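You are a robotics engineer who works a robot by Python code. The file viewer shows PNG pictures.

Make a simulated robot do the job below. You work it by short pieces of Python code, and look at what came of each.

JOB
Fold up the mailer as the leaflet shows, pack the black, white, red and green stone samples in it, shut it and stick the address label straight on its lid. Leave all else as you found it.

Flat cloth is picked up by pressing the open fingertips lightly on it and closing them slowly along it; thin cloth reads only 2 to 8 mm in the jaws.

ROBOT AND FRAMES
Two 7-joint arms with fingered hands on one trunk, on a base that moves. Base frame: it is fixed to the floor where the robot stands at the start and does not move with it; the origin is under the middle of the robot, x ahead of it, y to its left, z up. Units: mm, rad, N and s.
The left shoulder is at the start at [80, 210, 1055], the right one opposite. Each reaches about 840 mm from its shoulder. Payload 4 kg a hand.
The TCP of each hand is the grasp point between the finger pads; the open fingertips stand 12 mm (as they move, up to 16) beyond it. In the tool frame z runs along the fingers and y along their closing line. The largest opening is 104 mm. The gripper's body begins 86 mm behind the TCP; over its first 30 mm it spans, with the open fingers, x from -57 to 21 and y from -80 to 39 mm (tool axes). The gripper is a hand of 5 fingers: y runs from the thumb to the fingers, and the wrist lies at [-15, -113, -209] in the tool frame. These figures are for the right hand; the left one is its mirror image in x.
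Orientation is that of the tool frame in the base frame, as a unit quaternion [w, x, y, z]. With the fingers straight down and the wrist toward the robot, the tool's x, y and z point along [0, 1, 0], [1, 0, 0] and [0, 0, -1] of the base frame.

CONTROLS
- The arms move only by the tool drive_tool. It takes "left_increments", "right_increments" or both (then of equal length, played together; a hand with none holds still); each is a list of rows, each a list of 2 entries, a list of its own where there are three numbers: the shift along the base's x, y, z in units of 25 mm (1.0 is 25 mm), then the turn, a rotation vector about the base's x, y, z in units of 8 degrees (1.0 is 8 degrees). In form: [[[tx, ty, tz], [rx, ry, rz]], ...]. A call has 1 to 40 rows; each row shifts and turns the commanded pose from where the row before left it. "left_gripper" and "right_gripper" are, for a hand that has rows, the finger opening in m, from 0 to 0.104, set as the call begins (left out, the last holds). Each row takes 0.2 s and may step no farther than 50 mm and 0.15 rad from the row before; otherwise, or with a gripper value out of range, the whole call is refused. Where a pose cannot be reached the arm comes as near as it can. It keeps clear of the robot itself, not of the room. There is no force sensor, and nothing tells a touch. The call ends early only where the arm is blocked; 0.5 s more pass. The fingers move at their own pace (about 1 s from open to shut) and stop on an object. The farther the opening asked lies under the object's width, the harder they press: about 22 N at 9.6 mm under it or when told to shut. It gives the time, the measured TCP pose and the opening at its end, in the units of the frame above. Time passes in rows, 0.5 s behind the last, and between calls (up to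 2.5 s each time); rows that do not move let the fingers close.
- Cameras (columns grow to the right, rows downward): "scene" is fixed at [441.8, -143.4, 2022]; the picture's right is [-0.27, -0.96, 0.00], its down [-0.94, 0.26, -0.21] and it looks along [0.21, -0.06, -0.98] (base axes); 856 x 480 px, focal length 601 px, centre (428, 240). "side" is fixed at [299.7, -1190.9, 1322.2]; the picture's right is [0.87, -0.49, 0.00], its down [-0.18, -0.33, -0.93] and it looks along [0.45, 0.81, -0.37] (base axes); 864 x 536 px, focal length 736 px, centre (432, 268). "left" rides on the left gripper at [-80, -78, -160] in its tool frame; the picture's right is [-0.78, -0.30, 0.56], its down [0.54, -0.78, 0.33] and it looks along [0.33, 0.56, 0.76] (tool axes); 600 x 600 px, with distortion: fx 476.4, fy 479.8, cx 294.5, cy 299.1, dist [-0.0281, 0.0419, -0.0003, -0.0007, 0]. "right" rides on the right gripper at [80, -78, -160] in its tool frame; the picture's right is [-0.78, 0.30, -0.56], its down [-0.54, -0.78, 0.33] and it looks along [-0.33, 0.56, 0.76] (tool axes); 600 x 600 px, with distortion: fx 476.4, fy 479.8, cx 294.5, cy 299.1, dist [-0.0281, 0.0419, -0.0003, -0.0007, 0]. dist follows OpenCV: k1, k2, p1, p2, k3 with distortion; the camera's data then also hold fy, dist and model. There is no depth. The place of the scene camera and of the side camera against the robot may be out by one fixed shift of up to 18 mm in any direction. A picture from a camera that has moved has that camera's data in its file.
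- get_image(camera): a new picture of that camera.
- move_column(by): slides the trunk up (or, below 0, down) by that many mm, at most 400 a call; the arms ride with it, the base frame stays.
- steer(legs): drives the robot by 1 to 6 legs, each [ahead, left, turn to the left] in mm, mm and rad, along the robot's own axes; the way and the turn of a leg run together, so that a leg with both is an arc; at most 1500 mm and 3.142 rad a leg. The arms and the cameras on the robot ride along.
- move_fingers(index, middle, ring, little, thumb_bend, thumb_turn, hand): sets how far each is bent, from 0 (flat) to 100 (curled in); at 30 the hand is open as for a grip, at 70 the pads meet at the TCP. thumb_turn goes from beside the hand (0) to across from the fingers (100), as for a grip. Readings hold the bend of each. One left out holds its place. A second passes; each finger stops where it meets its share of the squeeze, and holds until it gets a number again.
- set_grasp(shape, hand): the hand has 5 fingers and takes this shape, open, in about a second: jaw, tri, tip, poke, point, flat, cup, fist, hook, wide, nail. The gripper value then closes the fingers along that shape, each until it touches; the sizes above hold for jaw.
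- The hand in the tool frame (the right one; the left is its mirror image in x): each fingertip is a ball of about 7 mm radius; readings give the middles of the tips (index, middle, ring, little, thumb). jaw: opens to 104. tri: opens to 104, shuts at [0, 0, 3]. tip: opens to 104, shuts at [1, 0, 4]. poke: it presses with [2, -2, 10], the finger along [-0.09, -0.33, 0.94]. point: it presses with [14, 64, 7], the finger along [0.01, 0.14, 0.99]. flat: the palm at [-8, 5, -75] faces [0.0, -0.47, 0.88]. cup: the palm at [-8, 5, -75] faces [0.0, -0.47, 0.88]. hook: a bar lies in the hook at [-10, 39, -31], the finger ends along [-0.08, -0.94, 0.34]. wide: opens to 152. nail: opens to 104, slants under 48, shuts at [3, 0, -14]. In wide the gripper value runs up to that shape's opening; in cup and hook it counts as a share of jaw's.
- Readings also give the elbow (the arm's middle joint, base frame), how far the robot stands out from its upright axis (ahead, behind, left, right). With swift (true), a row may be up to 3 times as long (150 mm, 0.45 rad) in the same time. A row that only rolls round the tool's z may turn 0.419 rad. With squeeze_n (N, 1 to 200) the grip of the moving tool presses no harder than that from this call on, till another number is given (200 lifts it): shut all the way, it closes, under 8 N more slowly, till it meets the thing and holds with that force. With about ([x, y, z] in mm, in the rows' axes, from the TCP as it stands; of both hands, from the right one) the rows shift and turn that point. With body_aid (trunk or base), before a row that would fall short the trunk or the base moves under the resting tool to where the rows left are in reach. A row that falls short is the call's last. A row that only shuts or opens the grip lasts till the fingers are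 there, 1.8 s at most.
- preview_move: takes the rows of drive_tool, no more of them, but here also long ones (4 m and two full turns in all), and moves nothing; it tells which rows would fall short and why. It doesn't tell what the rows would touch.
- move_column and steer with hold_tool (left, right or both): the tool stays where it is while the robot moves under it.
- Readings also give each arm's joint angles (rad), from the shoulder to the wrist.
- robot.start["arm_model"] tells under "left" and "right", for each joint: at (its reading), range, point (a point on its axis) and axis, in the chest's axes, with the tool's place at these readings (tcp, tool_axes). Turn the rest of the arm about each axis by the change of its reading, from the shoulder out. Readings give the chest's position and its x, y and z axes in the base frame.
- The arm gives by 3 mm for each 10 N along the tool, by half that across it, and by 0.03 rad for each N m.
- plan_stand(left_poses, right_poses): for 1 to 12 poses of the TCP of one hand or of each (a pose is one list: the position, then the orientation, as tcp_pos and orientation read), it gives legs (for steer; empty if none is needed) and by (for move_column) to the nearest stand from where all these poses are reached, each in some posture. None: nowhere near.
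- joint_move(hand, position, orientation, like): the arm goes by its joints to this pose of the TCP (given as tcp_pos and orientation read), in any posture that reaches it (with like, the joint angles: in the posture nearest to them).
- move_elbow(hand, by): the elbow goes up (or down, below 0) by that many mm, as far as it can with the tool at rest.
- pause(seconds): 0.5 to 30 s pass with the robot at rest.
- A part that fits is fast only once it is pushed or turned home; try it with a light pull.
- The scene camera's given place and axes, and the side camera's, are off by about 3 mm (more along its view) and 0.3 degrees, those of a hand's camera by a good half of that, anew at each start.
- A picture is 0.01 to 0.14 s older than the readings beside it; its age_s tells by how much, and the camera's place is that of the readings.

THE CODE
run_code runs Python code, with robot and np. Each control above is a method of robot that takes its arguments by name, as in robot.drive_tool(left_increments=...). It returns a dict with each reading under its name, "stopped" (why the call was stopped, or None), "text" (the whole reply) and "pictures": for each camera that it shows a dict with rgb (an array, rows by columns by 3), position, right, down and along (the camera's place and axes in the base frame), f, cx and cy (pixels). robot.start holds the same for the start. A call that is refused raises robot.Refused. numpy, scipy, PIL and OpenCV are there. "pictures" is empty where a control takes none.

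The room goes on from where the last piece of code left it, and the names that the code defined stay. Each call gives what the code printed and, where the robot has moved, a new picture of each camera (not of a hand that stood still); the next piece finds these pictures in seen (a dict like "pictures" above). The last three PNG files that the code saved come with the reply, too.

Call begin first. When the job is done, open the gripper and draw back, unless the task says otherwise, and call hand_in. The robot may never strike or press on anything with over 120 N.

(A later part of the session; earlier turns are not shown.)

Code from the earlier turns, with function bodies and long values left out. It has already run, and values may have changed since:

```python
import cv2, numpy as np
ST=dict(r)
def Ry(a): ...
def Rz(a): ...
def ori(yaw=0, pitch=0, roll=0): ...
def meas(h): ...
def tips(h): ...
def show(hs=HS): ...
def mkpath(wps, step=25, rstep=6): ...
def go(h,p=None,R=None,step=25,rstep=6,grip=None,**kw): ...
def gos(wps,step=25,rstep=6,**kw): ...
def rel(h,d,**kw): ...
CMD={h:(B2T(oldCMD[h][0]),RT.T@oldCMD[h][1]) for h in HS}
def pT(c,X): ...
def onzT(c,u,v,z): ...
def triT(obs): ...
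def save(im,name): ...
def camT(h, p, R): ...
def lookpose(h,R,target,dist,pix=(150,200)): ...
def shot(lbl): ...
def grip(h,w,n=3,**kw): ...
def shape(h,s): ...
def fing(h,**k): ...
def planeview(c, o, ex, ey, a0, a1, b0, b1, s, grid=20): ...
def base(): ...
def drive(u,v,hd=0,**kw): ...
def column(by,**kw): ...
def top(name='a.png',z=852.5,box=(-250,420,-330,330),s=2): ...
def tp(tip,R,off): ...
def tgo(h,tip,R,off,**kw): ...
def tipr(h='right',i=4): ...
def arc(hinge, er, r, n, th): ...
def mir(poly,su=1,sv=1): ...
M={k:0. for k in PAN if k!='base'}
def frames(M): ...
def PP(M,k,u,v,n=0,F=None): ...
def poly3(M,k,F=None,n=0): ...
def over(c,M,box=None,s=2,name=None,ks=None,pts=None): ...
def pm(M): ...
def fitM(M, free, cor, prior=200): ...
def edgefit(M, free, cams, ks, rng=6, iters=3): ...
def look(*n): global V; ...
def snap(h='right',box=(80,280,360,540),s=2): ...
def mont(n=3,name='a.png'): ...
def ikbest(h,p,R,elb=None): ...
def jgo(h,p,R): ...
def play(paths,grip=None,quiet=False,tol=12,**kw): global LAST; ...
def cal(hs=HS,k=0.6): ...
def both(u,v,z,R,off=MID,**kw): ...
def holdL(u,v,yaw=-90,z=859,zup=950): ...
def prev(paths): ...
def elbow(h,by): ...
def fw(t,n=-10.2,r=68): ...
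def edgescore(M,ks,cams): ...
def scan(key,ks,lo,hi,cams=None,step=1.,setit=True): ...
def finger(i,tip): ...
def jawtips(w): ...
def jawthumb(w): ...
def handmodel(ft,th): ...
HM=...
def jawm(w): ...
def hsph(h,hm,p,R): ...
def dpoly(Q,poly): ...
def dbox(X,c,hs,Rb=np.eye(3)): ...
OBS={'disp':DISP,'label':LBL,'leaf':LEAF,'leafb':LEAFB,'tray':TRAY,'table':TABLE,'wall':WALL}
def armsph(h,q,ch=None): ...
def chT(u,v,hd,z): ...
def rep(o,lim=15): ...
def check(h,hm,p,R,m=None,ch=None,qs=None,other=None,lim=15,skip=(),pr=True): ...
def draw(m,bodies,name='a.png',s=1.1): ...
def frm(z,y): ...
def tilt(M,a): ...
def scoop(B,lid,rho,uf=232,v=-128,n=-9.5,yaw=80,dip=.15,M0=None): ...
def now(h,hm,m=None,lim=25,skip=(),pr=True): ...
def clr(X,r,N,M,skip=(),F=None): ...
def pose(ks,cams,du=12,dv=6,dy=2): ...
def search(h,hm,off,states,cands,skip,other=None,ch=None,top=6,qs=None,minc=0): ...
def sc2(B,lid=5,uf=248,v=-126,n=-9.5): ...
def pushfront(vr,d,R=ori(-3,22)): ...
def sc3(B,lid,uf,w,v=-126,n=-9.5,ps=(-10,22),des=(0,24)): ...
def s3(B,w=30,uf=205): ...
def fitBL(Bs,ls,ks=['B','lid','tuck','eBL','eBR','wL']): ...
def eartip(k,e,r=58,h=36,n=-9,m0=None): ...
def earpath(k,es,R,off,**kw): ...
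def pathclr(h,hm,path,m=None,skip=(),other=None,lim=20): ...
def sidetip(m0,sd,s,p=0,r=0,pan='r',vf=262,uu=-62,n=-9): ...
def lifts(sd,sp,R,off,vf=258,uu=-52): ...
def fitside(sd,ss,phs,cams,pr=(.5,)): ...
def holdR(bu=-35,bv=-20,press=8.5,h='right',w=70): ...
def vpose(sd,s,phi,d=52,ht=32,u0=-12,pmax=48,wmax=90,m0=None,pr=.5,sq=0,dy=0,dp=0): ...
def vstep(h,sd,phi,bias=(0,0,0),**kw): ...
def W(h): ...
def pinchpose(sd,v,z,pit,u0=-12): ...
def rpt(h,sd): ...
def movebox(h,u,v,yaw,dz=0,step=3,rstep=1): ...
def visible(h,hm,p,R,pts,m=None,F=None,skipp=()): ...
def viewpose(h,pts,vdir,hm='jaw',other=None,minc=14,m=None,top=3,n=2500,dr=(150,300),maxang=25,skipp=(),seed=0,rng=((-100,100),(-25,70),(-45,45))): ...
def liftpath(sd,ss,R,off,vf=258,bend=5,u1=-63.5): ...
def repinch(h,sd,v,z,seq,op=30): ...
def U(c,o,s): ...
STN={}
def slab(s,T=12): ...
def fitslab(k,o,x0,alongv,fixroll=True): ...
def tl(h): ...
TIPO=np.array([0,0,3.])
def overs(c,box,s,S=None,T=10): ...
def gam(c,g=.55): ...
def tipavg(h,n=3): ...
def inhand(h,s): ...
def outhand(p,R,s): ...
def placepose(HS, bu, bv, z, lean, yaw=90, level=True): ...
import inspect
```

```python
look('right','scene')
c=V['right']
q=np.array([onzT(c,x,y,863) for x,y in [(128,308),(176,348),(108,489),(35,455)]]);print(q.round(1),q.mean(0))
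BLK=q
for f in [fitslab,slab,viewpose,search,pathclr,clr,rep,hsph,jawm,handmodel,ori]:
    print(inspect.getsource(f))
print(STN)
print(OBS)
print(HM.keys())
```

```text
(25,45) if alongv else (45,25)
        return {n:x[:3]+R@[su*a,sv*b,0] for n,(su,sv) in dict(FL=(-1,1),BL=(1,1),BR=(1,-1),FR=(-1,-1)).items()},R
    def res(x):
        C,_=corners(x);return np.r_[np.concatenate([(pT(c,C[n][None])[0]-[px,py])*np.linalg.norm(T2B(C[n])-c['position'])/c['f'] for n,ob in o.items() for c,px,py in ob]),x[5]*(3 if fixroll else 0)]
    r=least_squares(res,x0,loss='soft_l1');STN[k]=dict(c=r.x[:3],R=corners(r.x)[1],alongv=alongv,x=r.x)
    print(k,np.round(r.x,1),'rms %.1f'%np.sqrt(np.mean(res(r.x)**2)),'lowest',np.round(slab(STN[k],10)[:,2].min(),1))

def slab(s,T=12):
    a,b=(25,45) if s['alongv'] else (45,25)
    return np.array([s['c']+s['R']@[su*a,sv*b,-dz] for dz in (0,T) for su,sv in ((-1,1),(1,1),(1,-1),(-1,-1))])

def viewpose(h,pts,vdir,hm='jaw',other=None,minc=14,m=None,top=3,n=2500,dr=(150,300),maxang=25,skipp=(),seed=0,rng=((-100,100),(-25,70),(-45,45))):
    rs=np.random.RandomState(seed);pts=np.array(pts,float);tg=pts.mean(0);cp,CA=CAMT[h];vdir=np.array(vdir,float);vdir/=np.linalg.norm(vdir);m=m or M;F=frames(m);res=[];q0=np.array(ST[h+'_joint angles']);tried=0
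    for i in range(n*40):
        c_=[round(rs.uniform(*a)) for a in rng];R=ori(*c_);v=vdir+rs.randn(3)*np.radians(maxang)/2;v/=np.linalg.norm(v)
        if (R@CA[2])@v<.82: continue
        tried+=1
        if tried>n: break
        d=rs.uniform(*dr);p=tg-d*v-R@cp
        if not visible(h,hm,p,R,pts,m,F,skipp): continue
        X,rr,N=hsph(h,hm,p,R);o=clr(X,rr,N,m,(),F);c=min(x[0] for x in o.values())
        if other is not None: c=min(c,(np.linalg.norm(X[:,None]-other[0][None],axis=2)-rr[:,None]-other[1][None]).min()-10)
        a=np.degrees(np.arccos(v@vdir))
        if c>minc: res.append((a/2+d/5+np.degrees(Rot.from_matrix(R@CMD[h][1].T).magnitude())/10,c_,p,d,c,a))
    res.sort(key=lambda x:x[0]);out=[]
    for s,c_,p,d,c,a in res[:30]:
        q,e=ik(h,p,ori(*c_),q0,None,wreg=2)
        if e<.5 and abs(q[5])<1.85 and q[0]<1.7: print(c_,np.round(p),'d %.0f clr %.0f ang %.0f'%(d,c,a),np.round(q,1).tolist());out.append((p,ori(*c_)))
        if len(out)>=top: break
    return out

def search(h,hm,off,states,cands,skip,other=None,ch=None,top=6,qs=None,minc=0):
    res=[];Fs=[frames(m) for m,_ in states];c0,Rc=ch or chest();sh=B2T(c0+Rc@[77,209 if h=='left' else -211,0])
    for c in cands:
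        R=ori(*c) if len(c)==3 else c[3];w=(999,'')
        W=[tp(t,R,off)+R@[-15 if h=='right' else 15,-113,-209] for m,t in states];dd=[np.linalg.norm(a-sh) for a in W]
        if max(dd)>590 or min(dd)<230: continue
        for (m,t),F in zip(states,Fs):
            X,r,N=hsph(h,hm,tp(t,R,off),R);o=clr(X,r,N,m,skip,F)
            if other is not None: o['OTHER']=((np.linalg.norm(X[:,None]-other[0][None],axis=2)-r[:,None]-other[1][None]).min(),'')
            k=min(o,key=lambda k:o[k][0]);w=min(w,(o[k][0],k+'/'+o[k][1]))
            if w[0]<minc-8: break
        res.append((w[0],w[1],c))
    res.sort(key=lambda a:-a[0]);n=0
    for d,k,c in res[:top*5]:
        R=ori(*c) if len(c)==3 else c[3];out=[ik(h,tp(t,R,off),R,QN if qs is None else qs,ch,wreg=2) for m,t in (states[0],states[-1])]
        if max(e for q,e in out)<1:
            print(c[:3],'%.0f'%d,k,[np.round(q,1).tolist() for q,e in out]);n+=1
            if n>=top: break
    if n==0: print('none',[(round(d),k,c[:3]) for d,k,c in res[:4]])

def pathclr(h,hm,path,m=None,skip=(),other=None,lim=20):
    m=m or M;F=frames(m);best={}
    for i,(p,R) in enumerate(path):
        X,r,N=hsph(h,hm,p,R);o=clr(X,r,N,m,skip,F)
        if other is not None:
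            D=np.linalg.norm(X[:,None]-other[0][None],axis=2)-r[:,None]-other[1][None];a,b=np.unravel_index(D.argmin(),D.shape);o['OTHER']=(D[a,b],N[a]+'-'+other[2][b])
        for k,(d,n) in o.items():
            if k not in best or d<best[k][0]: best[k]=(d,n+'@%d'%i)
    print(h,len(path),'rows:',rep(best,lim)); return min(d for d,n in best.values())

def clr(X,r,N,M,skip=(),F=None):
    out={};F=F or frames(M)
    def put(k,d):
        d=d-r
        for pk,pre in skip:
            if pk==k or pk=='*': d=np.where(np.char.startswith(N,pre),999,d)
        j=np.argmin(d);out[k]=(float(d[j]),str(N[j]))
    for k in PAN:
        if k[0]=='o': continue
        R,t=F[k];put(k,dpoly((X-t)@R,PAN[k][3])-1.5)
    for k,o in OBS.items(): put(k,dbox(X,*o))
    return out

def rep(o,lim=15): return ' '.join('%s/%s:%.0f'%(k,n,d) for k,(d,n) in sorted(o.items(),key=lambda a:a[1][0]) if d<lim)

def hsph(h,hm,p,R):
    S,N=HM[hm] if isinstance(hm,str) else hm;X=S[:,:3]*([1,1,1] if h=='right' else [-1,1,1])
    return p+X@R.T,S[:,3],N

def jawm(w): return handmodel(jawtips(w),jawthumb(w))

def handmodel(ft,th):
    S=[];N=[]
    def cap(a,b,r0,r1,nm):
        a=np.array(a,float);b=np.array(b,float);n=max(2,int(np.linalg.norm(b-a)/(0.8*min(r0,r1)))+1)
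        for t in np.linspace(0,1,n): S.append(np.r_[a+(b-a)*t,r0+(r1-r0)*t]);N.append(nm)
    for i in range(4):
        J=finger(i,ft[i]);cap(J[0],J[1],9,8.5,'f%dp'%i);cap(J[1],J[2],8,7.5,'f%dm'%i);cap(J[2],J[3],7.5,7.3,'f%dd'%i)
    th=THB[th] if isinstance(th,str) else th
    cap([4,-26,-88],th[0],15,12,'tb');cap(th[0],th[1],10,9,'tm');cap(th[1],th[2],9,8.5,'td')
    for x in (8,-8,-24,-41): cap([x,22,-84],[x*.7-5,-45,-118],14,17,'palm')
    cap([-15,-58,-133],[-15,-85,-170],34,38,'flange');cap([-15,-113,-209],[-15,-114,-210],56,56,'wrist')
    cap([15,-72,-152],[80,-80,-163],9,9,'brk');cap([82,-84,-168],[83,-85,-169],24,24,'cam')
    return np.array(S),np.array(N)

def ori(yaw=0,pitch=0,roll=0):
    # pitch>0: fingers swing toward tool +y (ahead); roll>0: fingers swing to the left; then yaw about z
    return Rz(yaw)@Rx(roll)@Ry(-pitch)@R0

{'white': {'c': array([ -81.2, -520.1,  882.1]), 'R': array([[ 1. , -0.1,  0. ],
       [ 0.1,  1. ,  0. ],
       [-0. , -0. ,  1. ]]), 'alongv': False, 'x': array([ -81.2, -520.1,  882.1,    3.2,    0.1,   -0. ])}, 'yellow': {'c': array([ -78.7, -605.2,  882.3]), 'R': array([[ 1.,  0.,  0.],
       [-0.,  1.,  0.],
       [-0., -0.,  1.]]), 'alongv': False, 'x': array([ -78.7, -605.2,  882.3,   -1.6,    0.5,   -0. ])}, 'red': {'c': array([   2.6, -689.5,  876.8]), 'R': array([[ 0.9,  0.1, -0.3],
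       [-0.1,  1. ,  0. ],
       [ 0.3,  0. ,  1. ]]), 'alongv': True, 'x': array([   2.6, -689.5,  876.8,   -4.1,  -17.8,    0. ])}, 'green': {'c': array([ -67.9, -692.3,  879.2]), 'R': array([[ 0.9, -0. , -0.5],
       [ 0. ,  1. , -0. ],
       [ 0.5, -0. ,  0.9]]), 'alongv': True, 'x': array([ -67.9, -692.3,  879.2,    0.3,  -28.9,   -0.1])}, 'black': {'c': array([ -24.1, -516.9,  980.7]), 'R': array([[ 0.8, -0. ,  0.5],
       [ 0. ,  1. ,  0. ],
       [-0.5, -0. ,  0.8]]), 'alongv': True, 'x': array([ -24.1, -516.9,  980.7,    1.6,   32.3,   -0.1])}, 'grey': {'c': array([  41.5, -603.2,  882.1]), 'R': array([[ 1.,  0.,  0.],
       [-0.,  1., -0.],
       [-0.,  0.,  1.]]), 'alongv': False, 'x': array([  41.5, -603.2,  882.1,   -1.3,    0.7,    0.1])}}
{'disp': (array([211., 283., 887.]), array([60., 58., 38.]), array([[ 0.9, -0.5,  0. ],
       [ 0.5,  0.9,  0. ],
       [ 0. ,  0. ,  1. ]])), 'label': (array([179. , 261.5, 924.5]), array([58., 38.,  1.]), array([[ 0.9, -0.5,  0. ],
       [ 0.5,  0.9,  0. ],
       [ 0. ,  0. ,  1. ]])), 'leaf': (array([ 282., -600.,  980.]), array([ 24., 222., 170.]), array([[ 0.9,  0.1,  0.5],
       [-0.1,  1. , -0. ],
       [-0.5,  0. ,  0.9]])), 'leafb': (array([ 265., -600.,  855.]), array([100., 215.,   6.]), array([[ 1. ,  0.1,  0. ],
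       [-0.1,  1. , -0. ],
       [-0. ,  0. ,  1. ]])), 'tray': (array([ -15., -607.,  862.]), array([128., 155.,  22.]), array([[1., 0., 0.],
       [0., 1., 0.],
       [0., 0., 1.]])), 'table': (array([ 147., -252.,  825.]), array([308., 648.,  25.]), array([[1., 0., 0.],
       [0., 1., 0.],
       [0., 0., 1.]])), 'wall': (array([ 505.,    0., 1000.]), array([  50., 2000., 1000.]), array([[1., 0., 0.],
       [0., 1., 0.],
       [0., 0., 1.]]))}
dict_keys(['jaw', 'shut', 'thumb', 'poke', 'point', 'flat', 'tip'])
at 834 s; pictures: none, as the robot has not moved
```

```python
print(BLK.round(1), BLK.mean(0))
S,N=HM['tip'];print(S[N=='f0d'][-1],S[N=='td'][-1])
for lean in (0,10,15,20,25):
  for bu,bv in ((15,56),(22,56)):
    R=frames(M)['base'][0]@Ry(-lean)@ori(90,0,0);tipc=PP(M,'base',bu,bv,1.5+7.5)
    print(lean,bu,end=' ');check('right','tip',tp(tipc,R,TIPO),R,skip=(('base','td'),('base','f0d'),('table','td'),('table','f0d')),lim=22)
```

```text
[[-64.3  10.3 863. ]
 [-19.   12.9 863. ]
 [-16.1 -76.9 863. ]
 [-65.5 -78.7 863. ]] [-41.2 -33.1 863. ]
[ 0.  56.   3.   7.3] [  0.  -56.1   2.    8.5]
0 15 right [-58.  63. 864.] ik 0 [-0.5, 1.2, -0.7, 0.3, 1.2, -1.1, -1.1] rL/f0m:-7 eBL/f0m:-4 sL/f0m:-0 lid/wrist:1 tuck/wrist:3 eFL/f0p:8 pL/f0p:9 B/f3p:12 base/f0m:16 table/f0m:19
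0 22 right [-51.  63. 864.] ik 0 [-0.5, 1.2, -0.7, 0.2, 1.2, -1.1, -1.1] rL/f0m:-7 lid/wrist:-6 eBL/f0m:-4 tuck/wrist:-4 sL/f0m:-0 B/f3p:6 pL/f0p:9 eFL/f0p:15 base/f0m:16 wR/wrist:17 table/f0m:19
10 15 right [-59.  63. 863.] ik 0 [-0.3, 1.1, -0.9, 0.6, 1.1, -0.9, -0.9] rL/f0m:-7 eBL/f0m:-4 sL/f0m:-0 eFL/f0p:2 pL/f0p:10 base/f0m:15 table/f0m:18
10 22 right [-52.  63. 863.] ik 0 [-0.4, 1.1, -0.9, 0.6, 1.2, -0.9, -0.9] rL/f0m:-7 eBL/f0m:-4 sL/f0m:-0 eFL/f0p:8 pL/f0p:10 base/f0m:15 B/f3p:17 lid/f3p:18 table/f0m:18
15 15 right [-59.  63. 863.] ik 0 [-0.3, 1.1, -1.0, 0.8, 1.1, -0.9, -0.8] rL/f0m:-7 eBL/f0m:-4 sL/f0m:-0 eFL/f0p:0 pL/f0p:10 base/f0m:15 table/f0m:18
15 22 right [-52.  63. 863.] ik 0 [-0.3, 1.1, -1.0, 0.7, 1.1, -0.9, -0.9] rL/f0m:-7 eBL/f0m:-4 sL/f0m:-0 eFL/f0p:5 pL/f0p:10 base/f0m:15 table/f0m:18 B/f3p:22
20 15 right [-59.  63. 863.] ik 0 [-0.3, 1.0, -1.1, 0.8, 1.0, -0.8, -0.8] rL/f0m:-7 eBL/f0m:-4 eFL/f0p:-1 sL/f0m:-1 pL/f0p:11 base/f0m:14 table/f0m:17
20 22 right [-52.  63. 863.] ik 0 [-0.3, 1.0, -1.1, 0.8, 1.0, -0.8, -0.8] rL/f0m:-7 eBL/f0m:-4 sL/f0m:-1 eFL/f0p:3 pL/f0p:11 base/f0m:14 table/f0m:17
25 15 right [-59.  63. 863.] ik 0 [-0.2, 1.0, -1.2, 0.9, 0.9, -0.8, -0.7] rL/f0m:-7 eBL/f0m:-4 eFL/f0m:-2 sL/f0m:-1 pL/f0p:13 base/f0m:14 table/f0m:17
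25 22 right [-52.  63. 863.] ik 0 [-0.2, 1.0, -1.1, 0.9, 0.9, -0.8, -0.7] rL/f0m:-7 eBL/f0m:-4 sL/f0m:-1 eFL/f0p:0 pL/f0p:13 base/f0m:14 table/f0m:17
at 834 s; pictures: none, as the robot has not moved
```

```python
Rw=Rz(3.2)@Ry(-12)@ori(90,0,0)
go('right',[-150,-110,1020],Rw,grip=68,squeeze_n=200)
now('right',HM['tip'],lim=60)
drive(-563,-401)
tw=np.array([-81.2,-520.1,879.0])
check('right','tip',tp(tw,Rw,TIPO),Rw,lim=20)
tgo('right',tw+[0,0,70],Rw,TIPO);cal('right')
tgo('right',tw+[0,0,25],Rw,TIPO);print(tips('right'))
look('right','scene','side')
save(overs(V['right'],(0,0,600,600),1.5,{k:STN[k] for k in ('white','yellow','green','red','grey')}),'a.png')
```

```text
right p [-150.7 -110.1 1021. ] ypr [ 93.3  -0.1 -12.1] err [-0.7 -0.1  1. ] dR 0.2 w 69.7 q [0.37, 1.11, -1.09, 1.69, 1.28, -1.4, -0.59]
right now: 
base (array([-564.6, -398.4]), np.float64(0.10599896371346633))
right [ -82. -520.  882.] ik 0 [0.8, 0.7, -1.1, 1.5, 1.2, -1.4, -1.3] tray/td:-13
right p [ -80.6 -522.3  950.8] ypr [ 93.1   0.2 -12.2] err [ 1.2 -2.2 -1.1] dR 0.3 w 69.8 q [0.81, 0.92, -1.13, 1.63, 1.37, -1.46, -1.09]
right p [ -80.7 -521.3  906.4] ypr [ 93.1   0.2 -12.1] err [ 1.1 -1.2 -0.5] dR 0.2 w 69.8 q [0.83, 0.83, -1.18, 1.58, 1.3, -1.4, -1.18]
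[[ -82.5 -479.9  902.5]
 [ -81.  -526.1  954.6]
 [ -67.7 -527.4  964.5]
 [ -58.1 -528.2  974.5]
 [ -78.1 -562.9  903.4]]
at 841 s; pictures: scene, right, left, side, a.png
```

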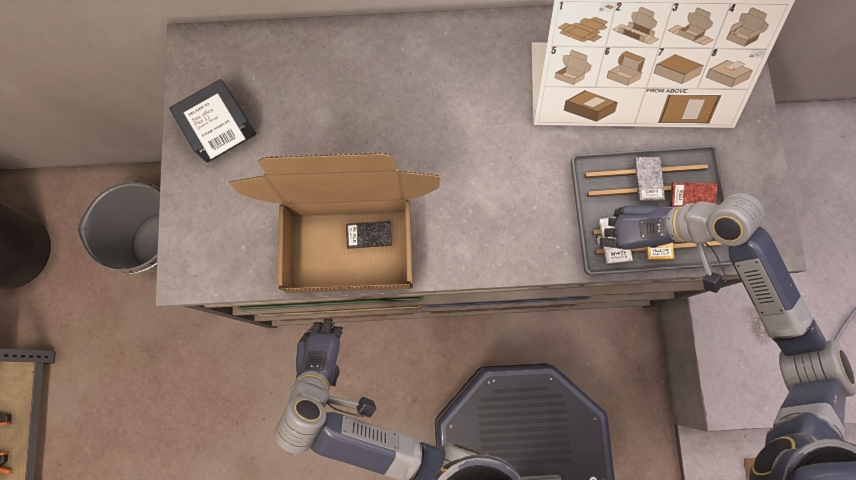

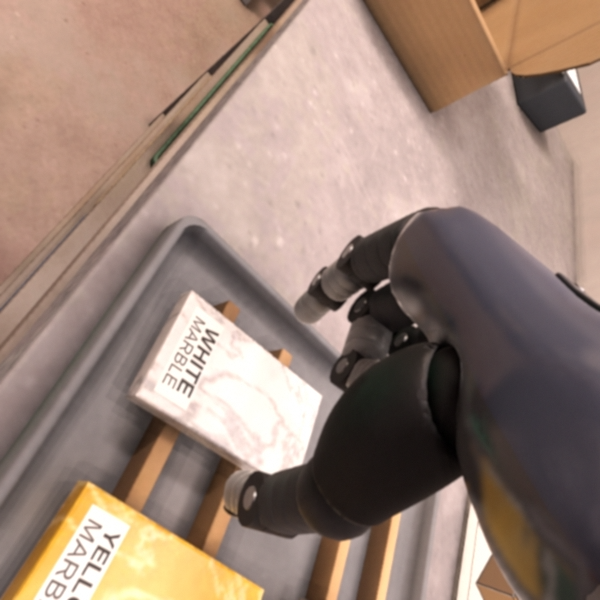

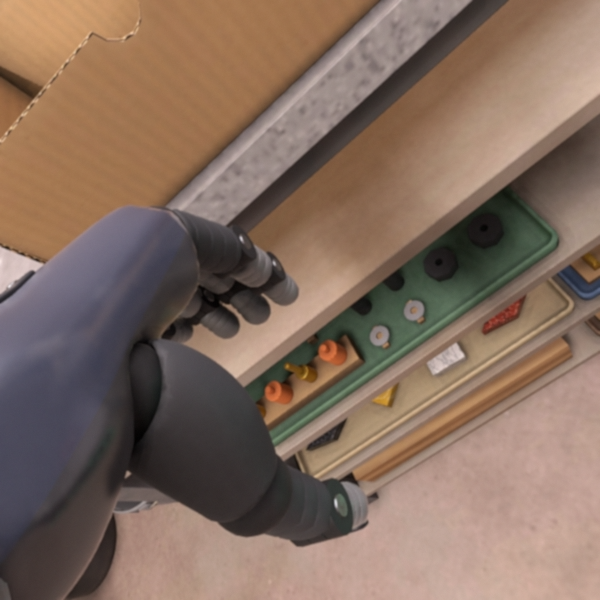

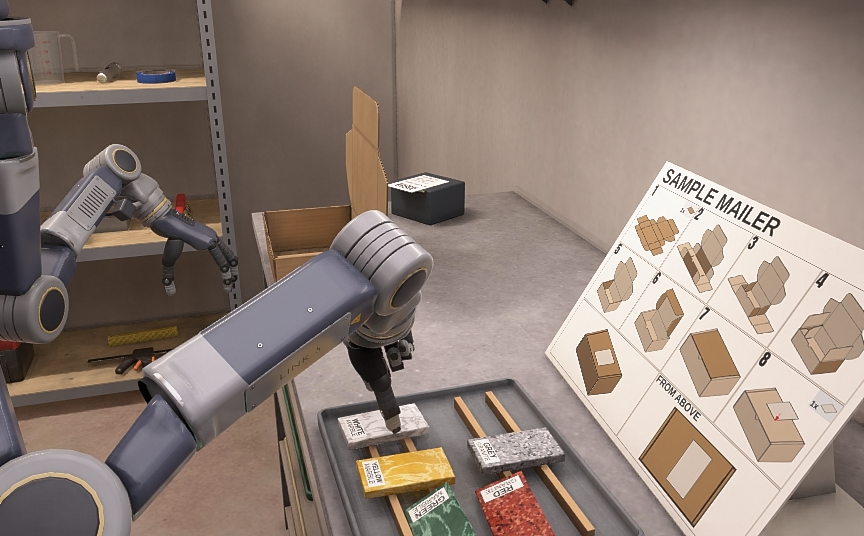

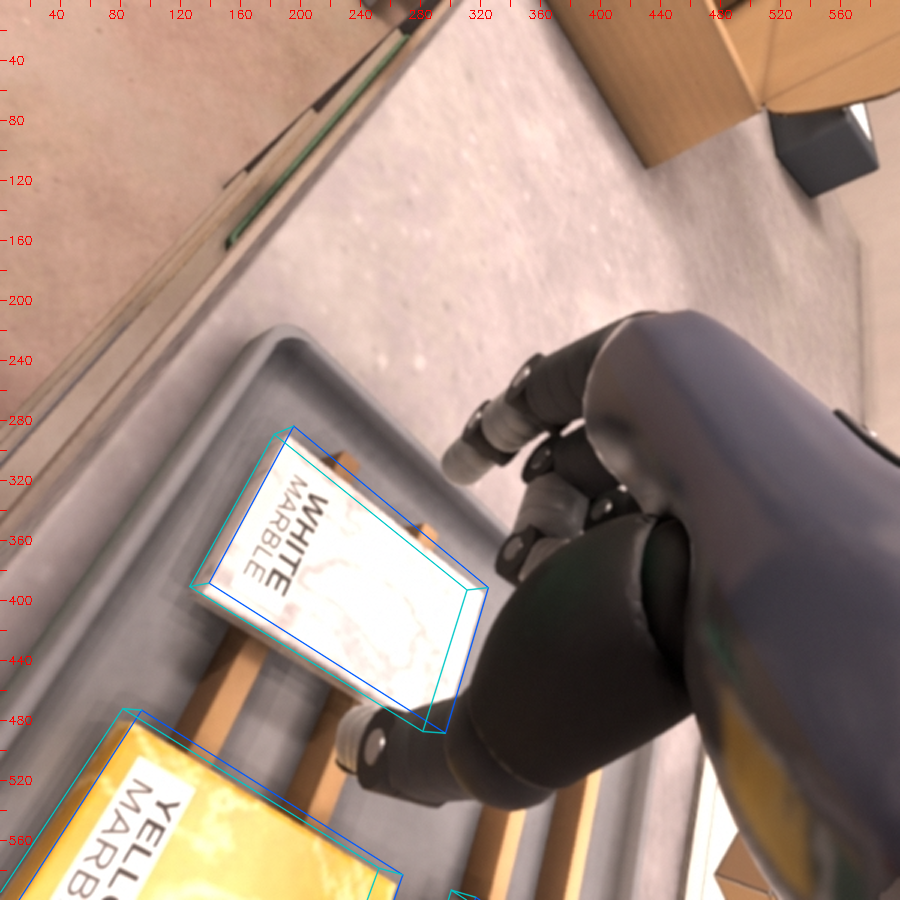

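```python
cal('right')
t=tips('right')[[0,4]].mean(0);rel('right',tw-t+[0,0,0],step=6)
print(tips('right')[[0,4]])
grip('right',36,n=7,squeeze_n=18)
print(ST['right_grip_width'],tips('right')[[0,4]])
HSW=inhand('right',STN['white'])
rel('right',[0,0,24],step=6)
look('right');save(overs(V['right'],(0,0,600,600),1.5,{'w':outhand(*meas('right'),HSW)}),'a.png')
```

```text
right p [ -81.1 -518.6  883.5] ypr [ 93.1   0.2 -12.1] err [0.9 0.9 0.8] dR 0.1 w 69.8 q [0.83, 0.78, -1.21, 1.55, 1.27, -1.37, -1.22]
[[ -82.9 -477.2  879.6]
 [ -78.5 -560.2  880.5]]
38.8 [[ -82.9 -494.1  884.4]
 [ -79.2 -541.6  885.8]]
right p [ -80.4 -519.8  908.3] ypr [ 93.    0.3 -12.1] err [ 1.7 -0.3  1.6] dR 0.2 w 36.8 q [0.83, 0.84, -1.2, 1.58, 1.31, -1.39, -1.17]
at 846 s; pictures: scene, right, side, a.png
```

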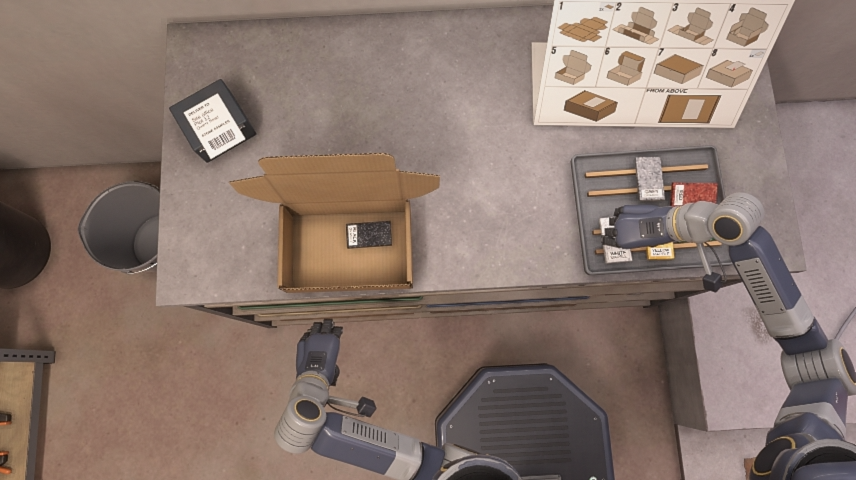

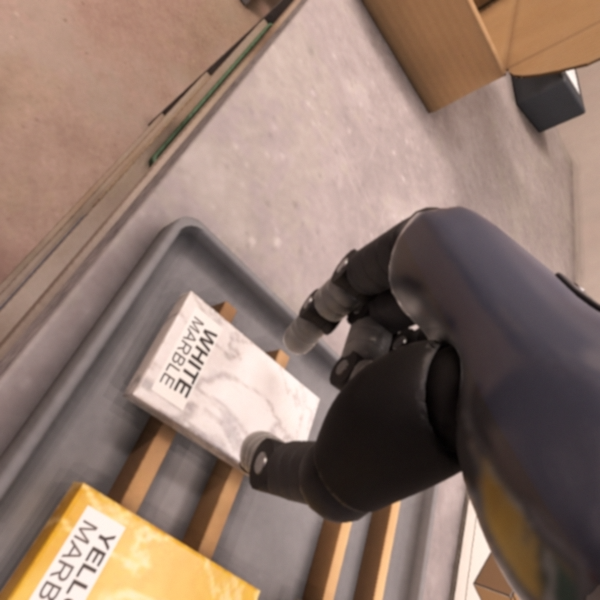

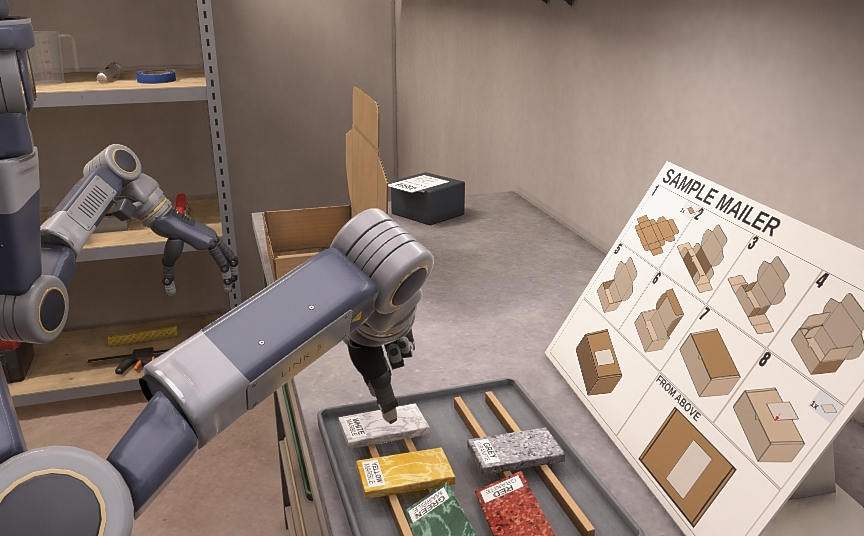

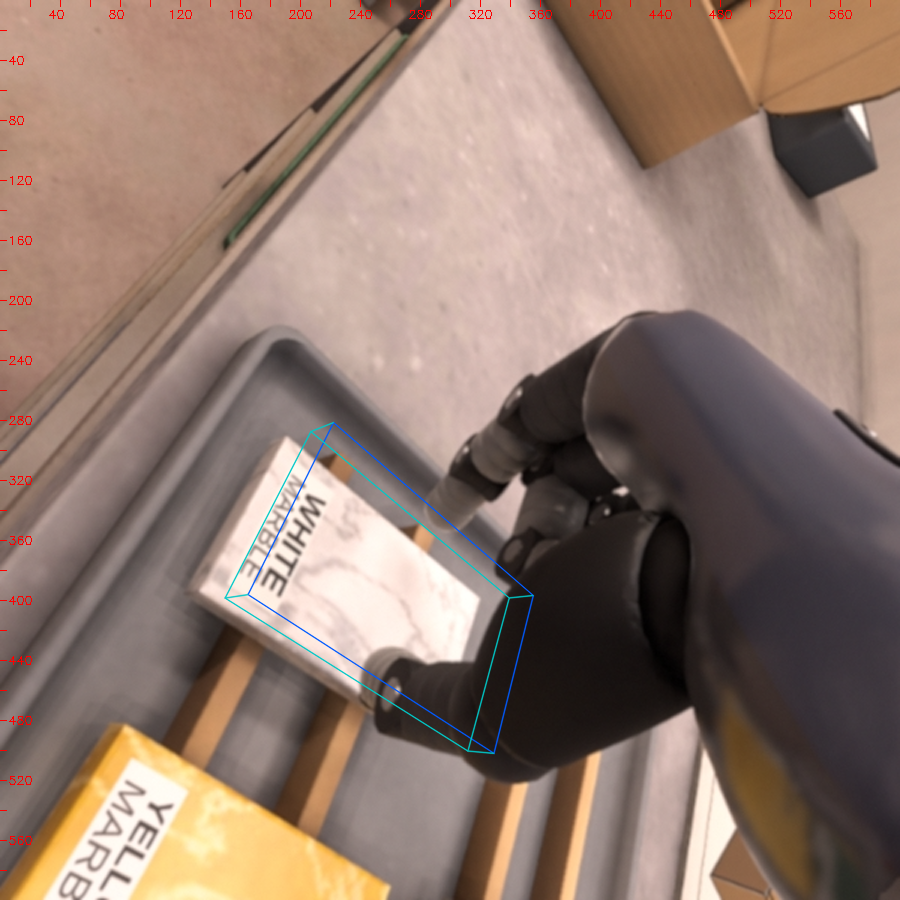

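```python
grip('right',68,n=4,squeeze_n=200);cal('right')
tw=np.array([-81.2,-521.5,875.5])
t=tips('right')[[0,4]].mean(0);rel('right',tw-t+[0,0,6],step=6,quiet=True)
t=tips('right')[[0,4]].mean(0);rel('right',tw-t,step=3)
print(tips('right')[[0,4]])
grip('right',52,n=3);print(ST['right_grip_width'],tips('right')[[0,4]])
look('right');save(overs(V['right'],(100,250,400,550),3,{'w':STN['white']}),'a.png')
grip('right',38,n=5,squeeze_n=16)
print(ST['right_grip_width'],tips('right')[[0,4]])
look('right');save(over(V['right'],None,(100,250,400,550),3,pts=tips('right')[[0,4]]),'b.png')
```

```text
right p [ -81.6 -521.2  879.6] ypr [ 93.    0.3 -12.1] err [-0.7  1.1  0.9] dR 0.1 w 67.7 q [0.84, 0.78, -1.23, 1.54, 1.27, -1.36, -1.24]
[[ -83.9 -479.9  876.7]
 [ -79.  -563.1  876.4]]
51.6 [[ -82.9 -488.3  876.4]
 [ -78.9 -555.9  877.2]]
43.8 [[ -83.1 -492.6  875.9]
 [ -78.3 -551.1  876.6]]
at 853 s; pictures: scene, right, side, a.png, b.png
```

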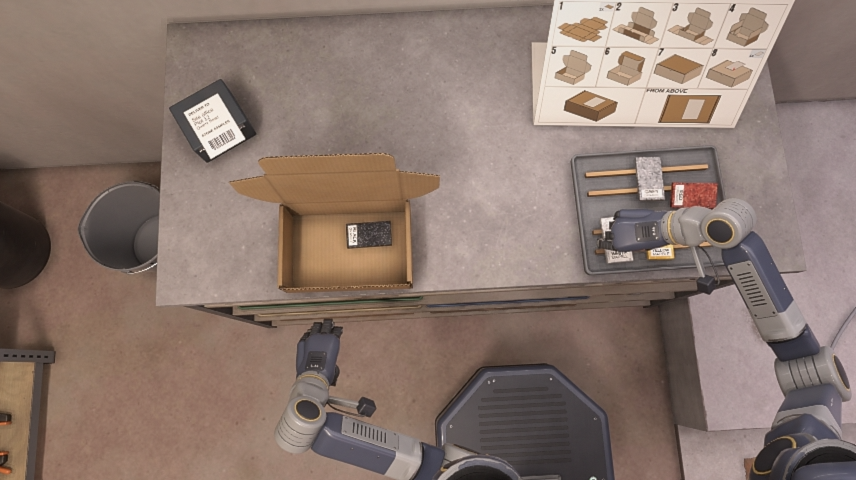

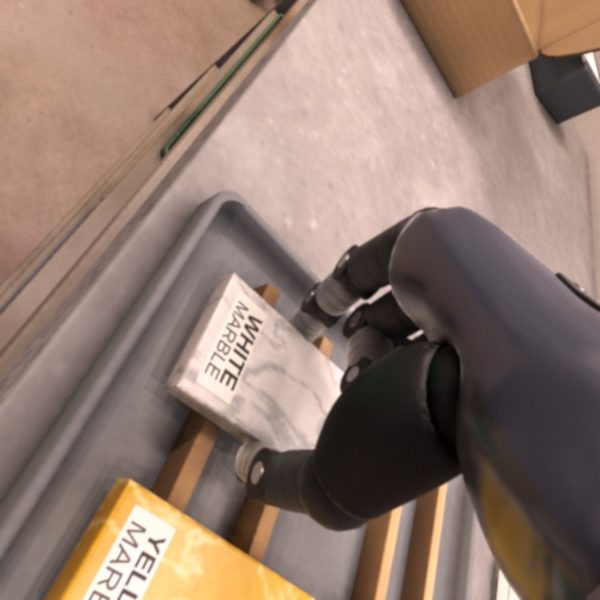

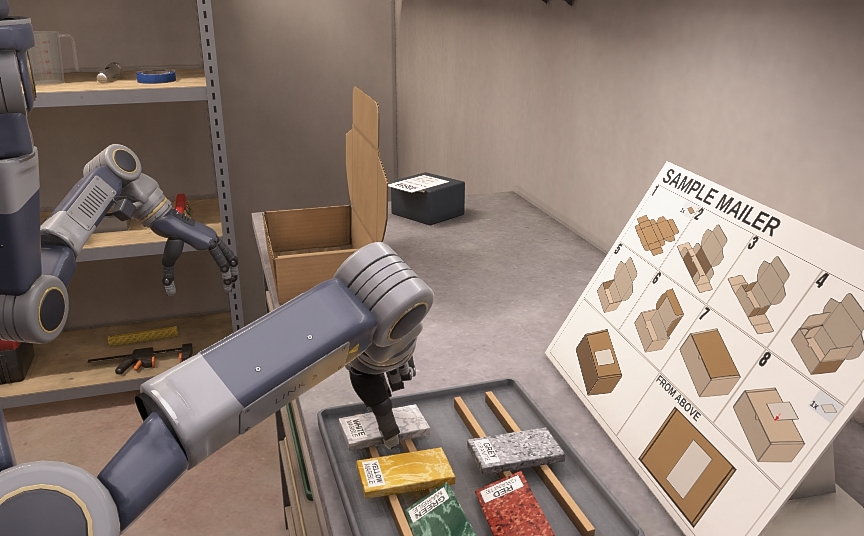

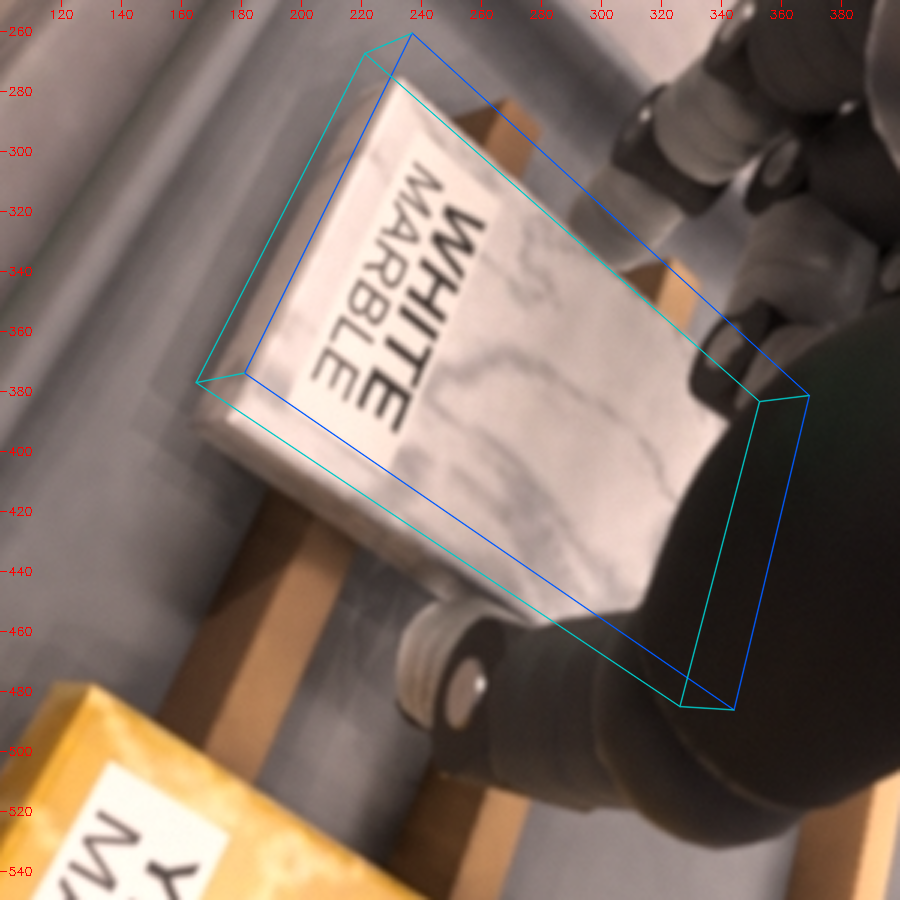

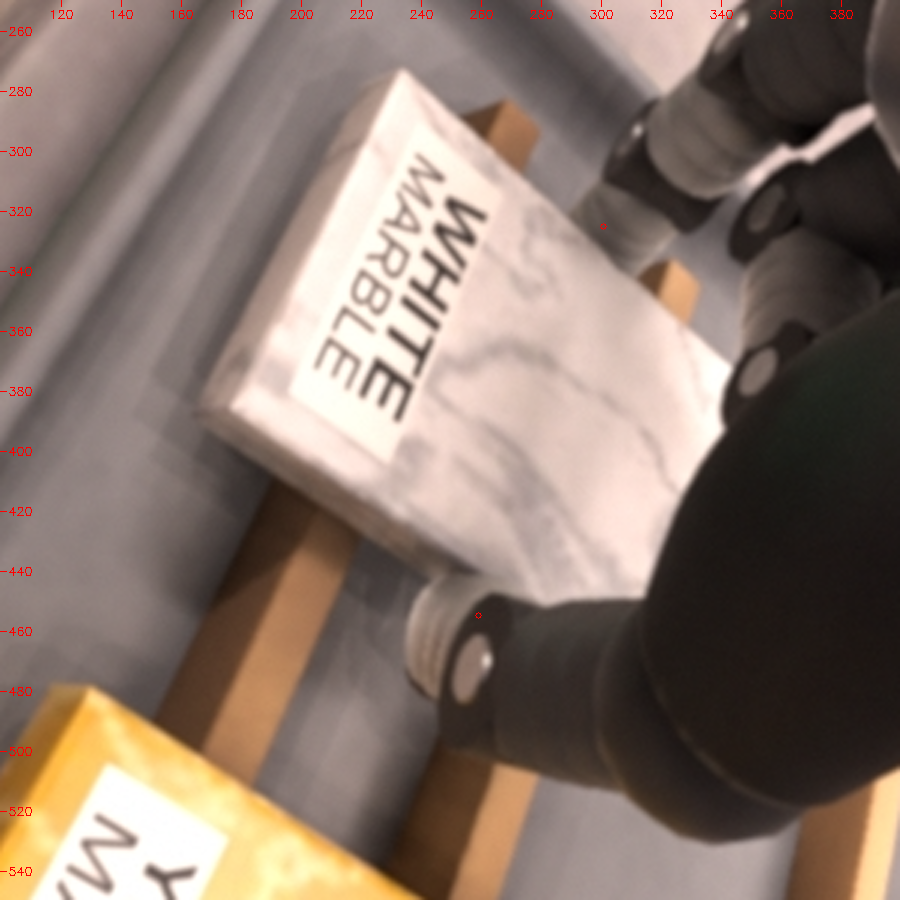

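```python
STN['white']['c']=np.array([-81.2,-522,881.]);HSW=inhand('right',STN['white'])
rel('right',[0,0,24],step=6)
look('right');save(overs(V['right'],(0,0,600,600),1.5,{'w':outhand(*meas('right'),HSW)}),'a.png');print(tips('right')[[0,4]])
```

```text
right p [ -81.1 -520.5  902.5] ypr [ 93.    0.3 -12.1] err [-0.3  1.8 -0.2] dR 0.1 w 43.8 q [0.83, 0.82, -1.19, 1.58, 1.3, -1.4, -1.19]
[[ -82.9 -491.8  898.4]
 [ -78.1 -550.3  899.1]]
at 854 s; pictures: scene, right, side, a.png
```

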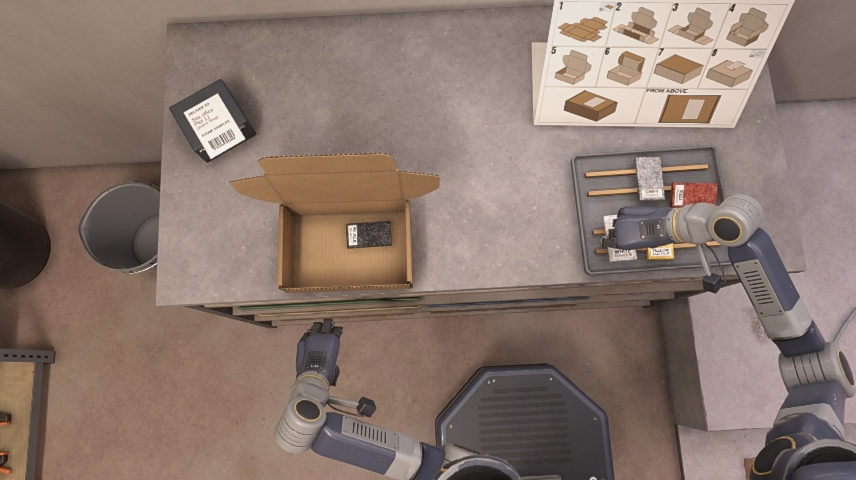

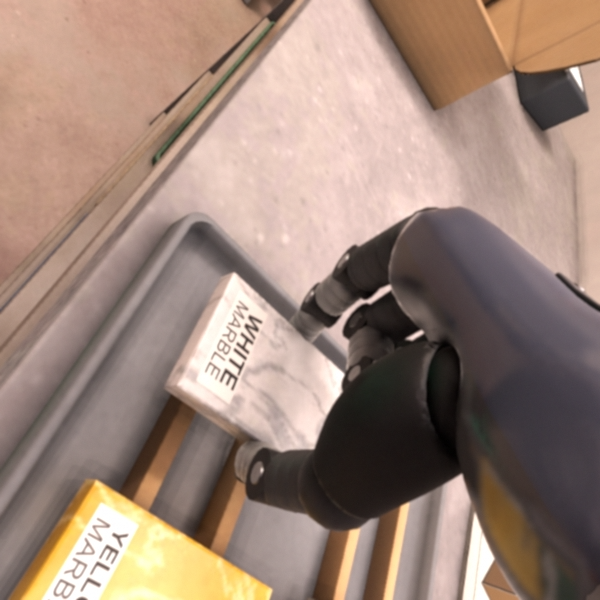

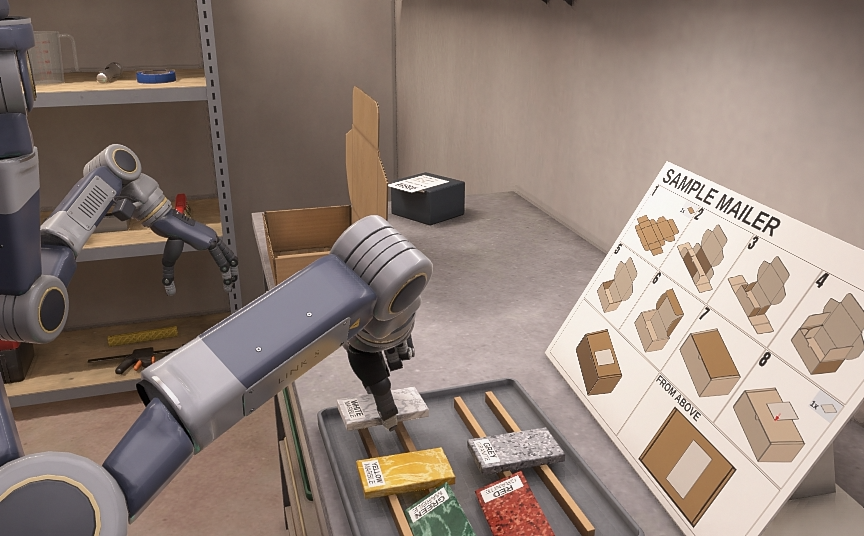

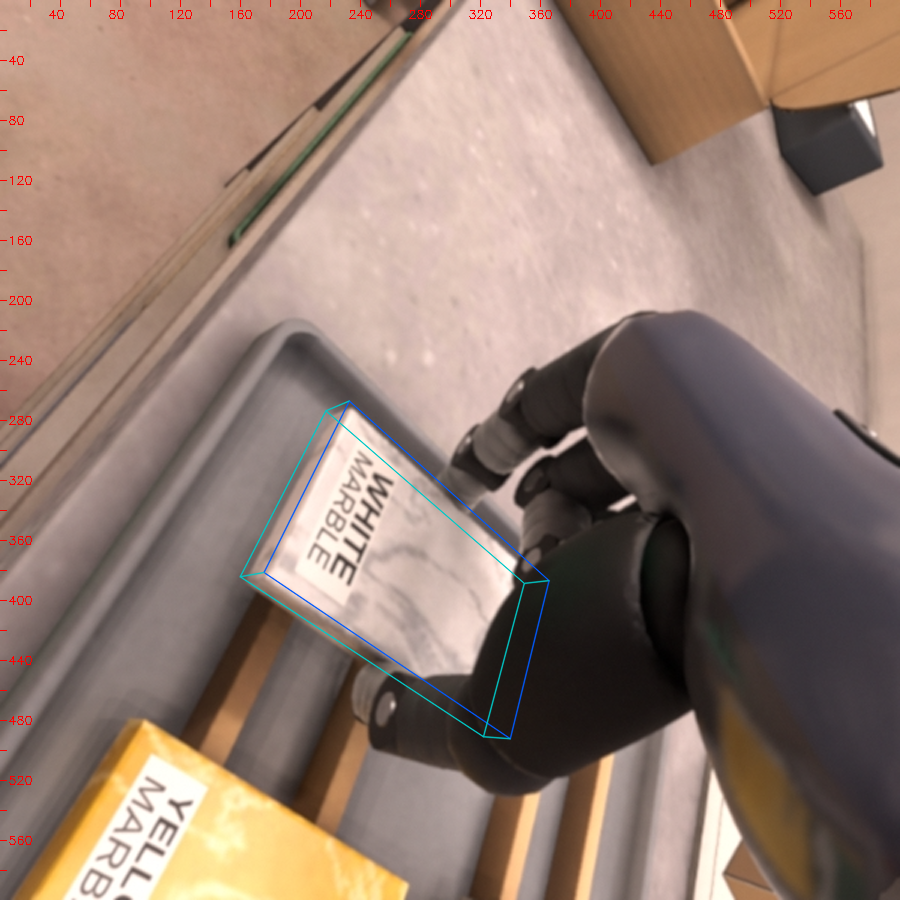

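```python
rel('right',[0,0,85],step=15,quiet=True)
drive(-600,-140)
Rb=frames(M)['base'][0]
Rp=Rb@Ry(-12)@ori(90,0,0);tw=PP(M,'base',20,54,1.5+7.5)
pp=tp(tw,Rp,TIPO);print(pp)
HM['tip60']=None
def tipm(w):
    S,N=HM['tip'];S=S.copy();d=(112-(w+14))/2
    for nm,sg in (('f0',-1),('t',1)):
        for seg,f0,f1 in ((('p',0,.3),('m',.3,.65),('d',.65,1)) if nm=='f0' else (('b',0,.4),('m',.4,.7),('d',.7,1))):
            i=np.where(N==nm+seg)[0];S[i,1]+=sg*d*np.linspace(f0,f1,len(i))
    return S,N
del HM['tip60']
path=mkpath([{'right':(pp+[-15,0,125],Rp)},{'right':(pp+[0,0,85],Rp)},{'right':(pp+[0,0,20],Rp)}],step=20)
pathclr('right',tipm(48),path['right'],lim=30)
check('right',tipm(62),pp,Rp,lim=25)
print(min(slab(outhand(p,R,HSW),10)[:,2].min() for p,R in path['right'][:16]))
```

```text
base (array([-599.8, -138. ]), np.float64(-0.40966305190427504))
[-53.8  61.3 863.4]
right 24 rows: rL/f0p@23:6 pL/f0p@22:7 eBL/f0p@23:8 sL/f0p@23:12 eFL/f0p@23:13 base/td@23:20 lid/f3p@23:22 B/f3p@23:22 table/td@23:23
right [-54.  61. 863.] ik 0 [-0.3, 1.1, -0.9, 0.7, 1.1, -0.9, -0.9] base/td:-0 table/td:3 rL/f0p:4 eBL/f0p:6 sL/f0p:10 eFL/f0p:10 pL/f0p:14 B/f3p:21 lid/f3p:22
978.0093371872936
at 858 s; pictures: scene, right, left, side
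```

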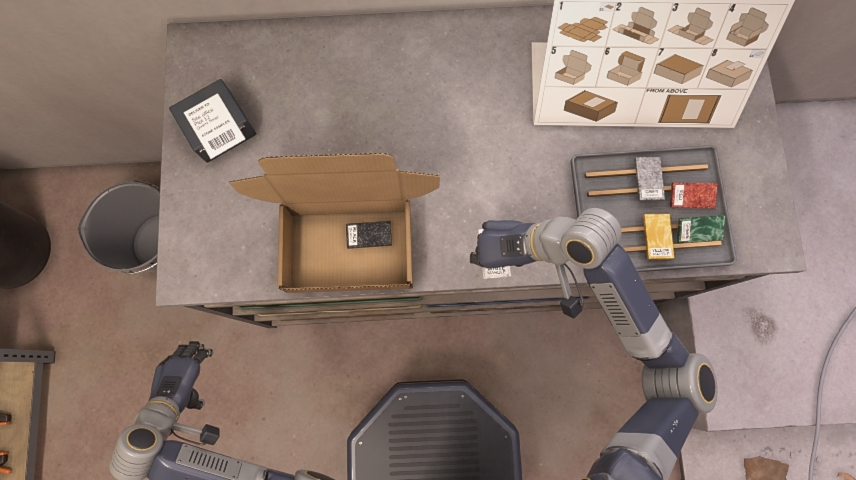

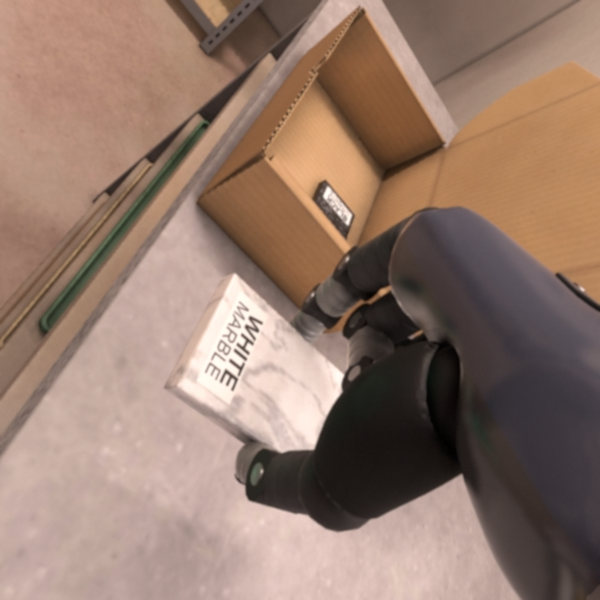

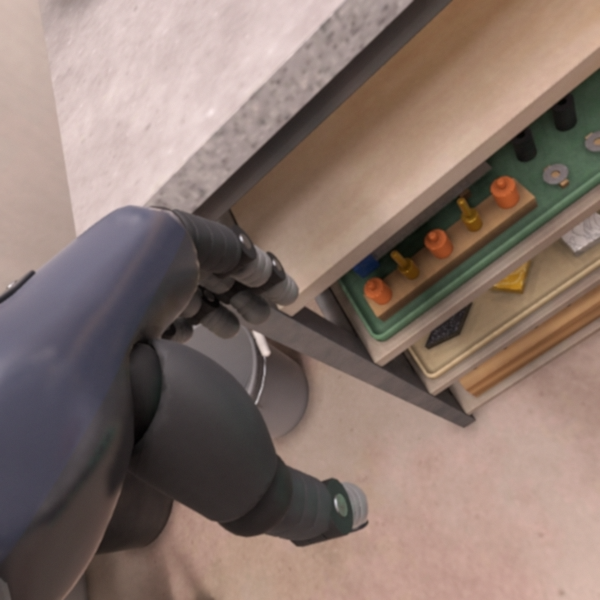

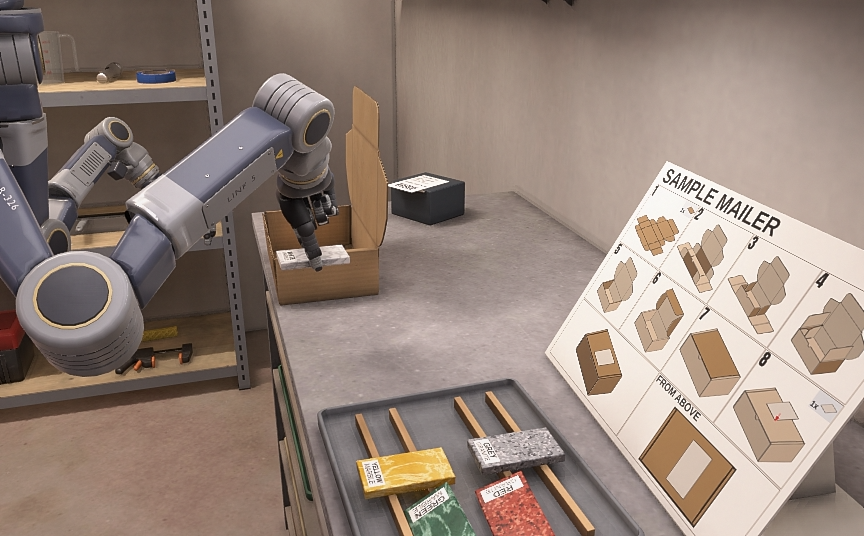

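```python
pp=pp+[0,-2,0]
gos([{'right':(pp+[-15,0,125],Rp)},{'right':(pp+[0,0,85],Rp)}],step=20,quiet=True);cal('right')
go('right',pp+[0,0,14],Rp,step=12);cal('right')
t=tips('right')[[0,4]];print(t)
rel('right',[0,0,860.8-t[:,2].mean()],step=3);print(tips('right')[[0,4]])
look('right');save(V['right']['rgb'],'a.png')
grip('right',58,n=5,squeeze_n=200);print(tips('right')[[0,4]])
rel('right',[0,0,20],step=7,quiet=True);rel('right',[-10,-5,105],step=20)
```

```text
right p [-53.5  59.6 877.4] ypr [ 89.1   0.1 -11.8] err [ 0.3  0.3 -0. ] dR 0.3 w 43.5 q [-0.27, 1.11, -1.07, 0.75, 1.21, -0.92, -0.83]
[[-51.8  87.8 873.2]
 [-53.9  28.4 874. ]]
right p [-53.5  59.4 864.9] ypr [ 89.1   0.1 -11.9] err [ 0.1 -0.1  0.3] dR 0.1 w 43.6 q [-0.28, 1.09, -1.06, 0.73, 1.21, -0.9, -0.86]
[[-53.3  87.8 860.5]
 [-53.   28.4 861.6]]
[[-52.4  90.7 861. ]
 [-53.2  28.2 861.5]]
right p [-64.1  55.2 989.8] ypr [ 89.3  -0.  -11.8] err [-0.5  0.8  0.2] dR 0.1 w 56.5 q [-0.2, 1.27, -1.06, 0.95, 1.22, -1.13, -0.65]
at 871 s; pictures: scene, right, side, a.png
```

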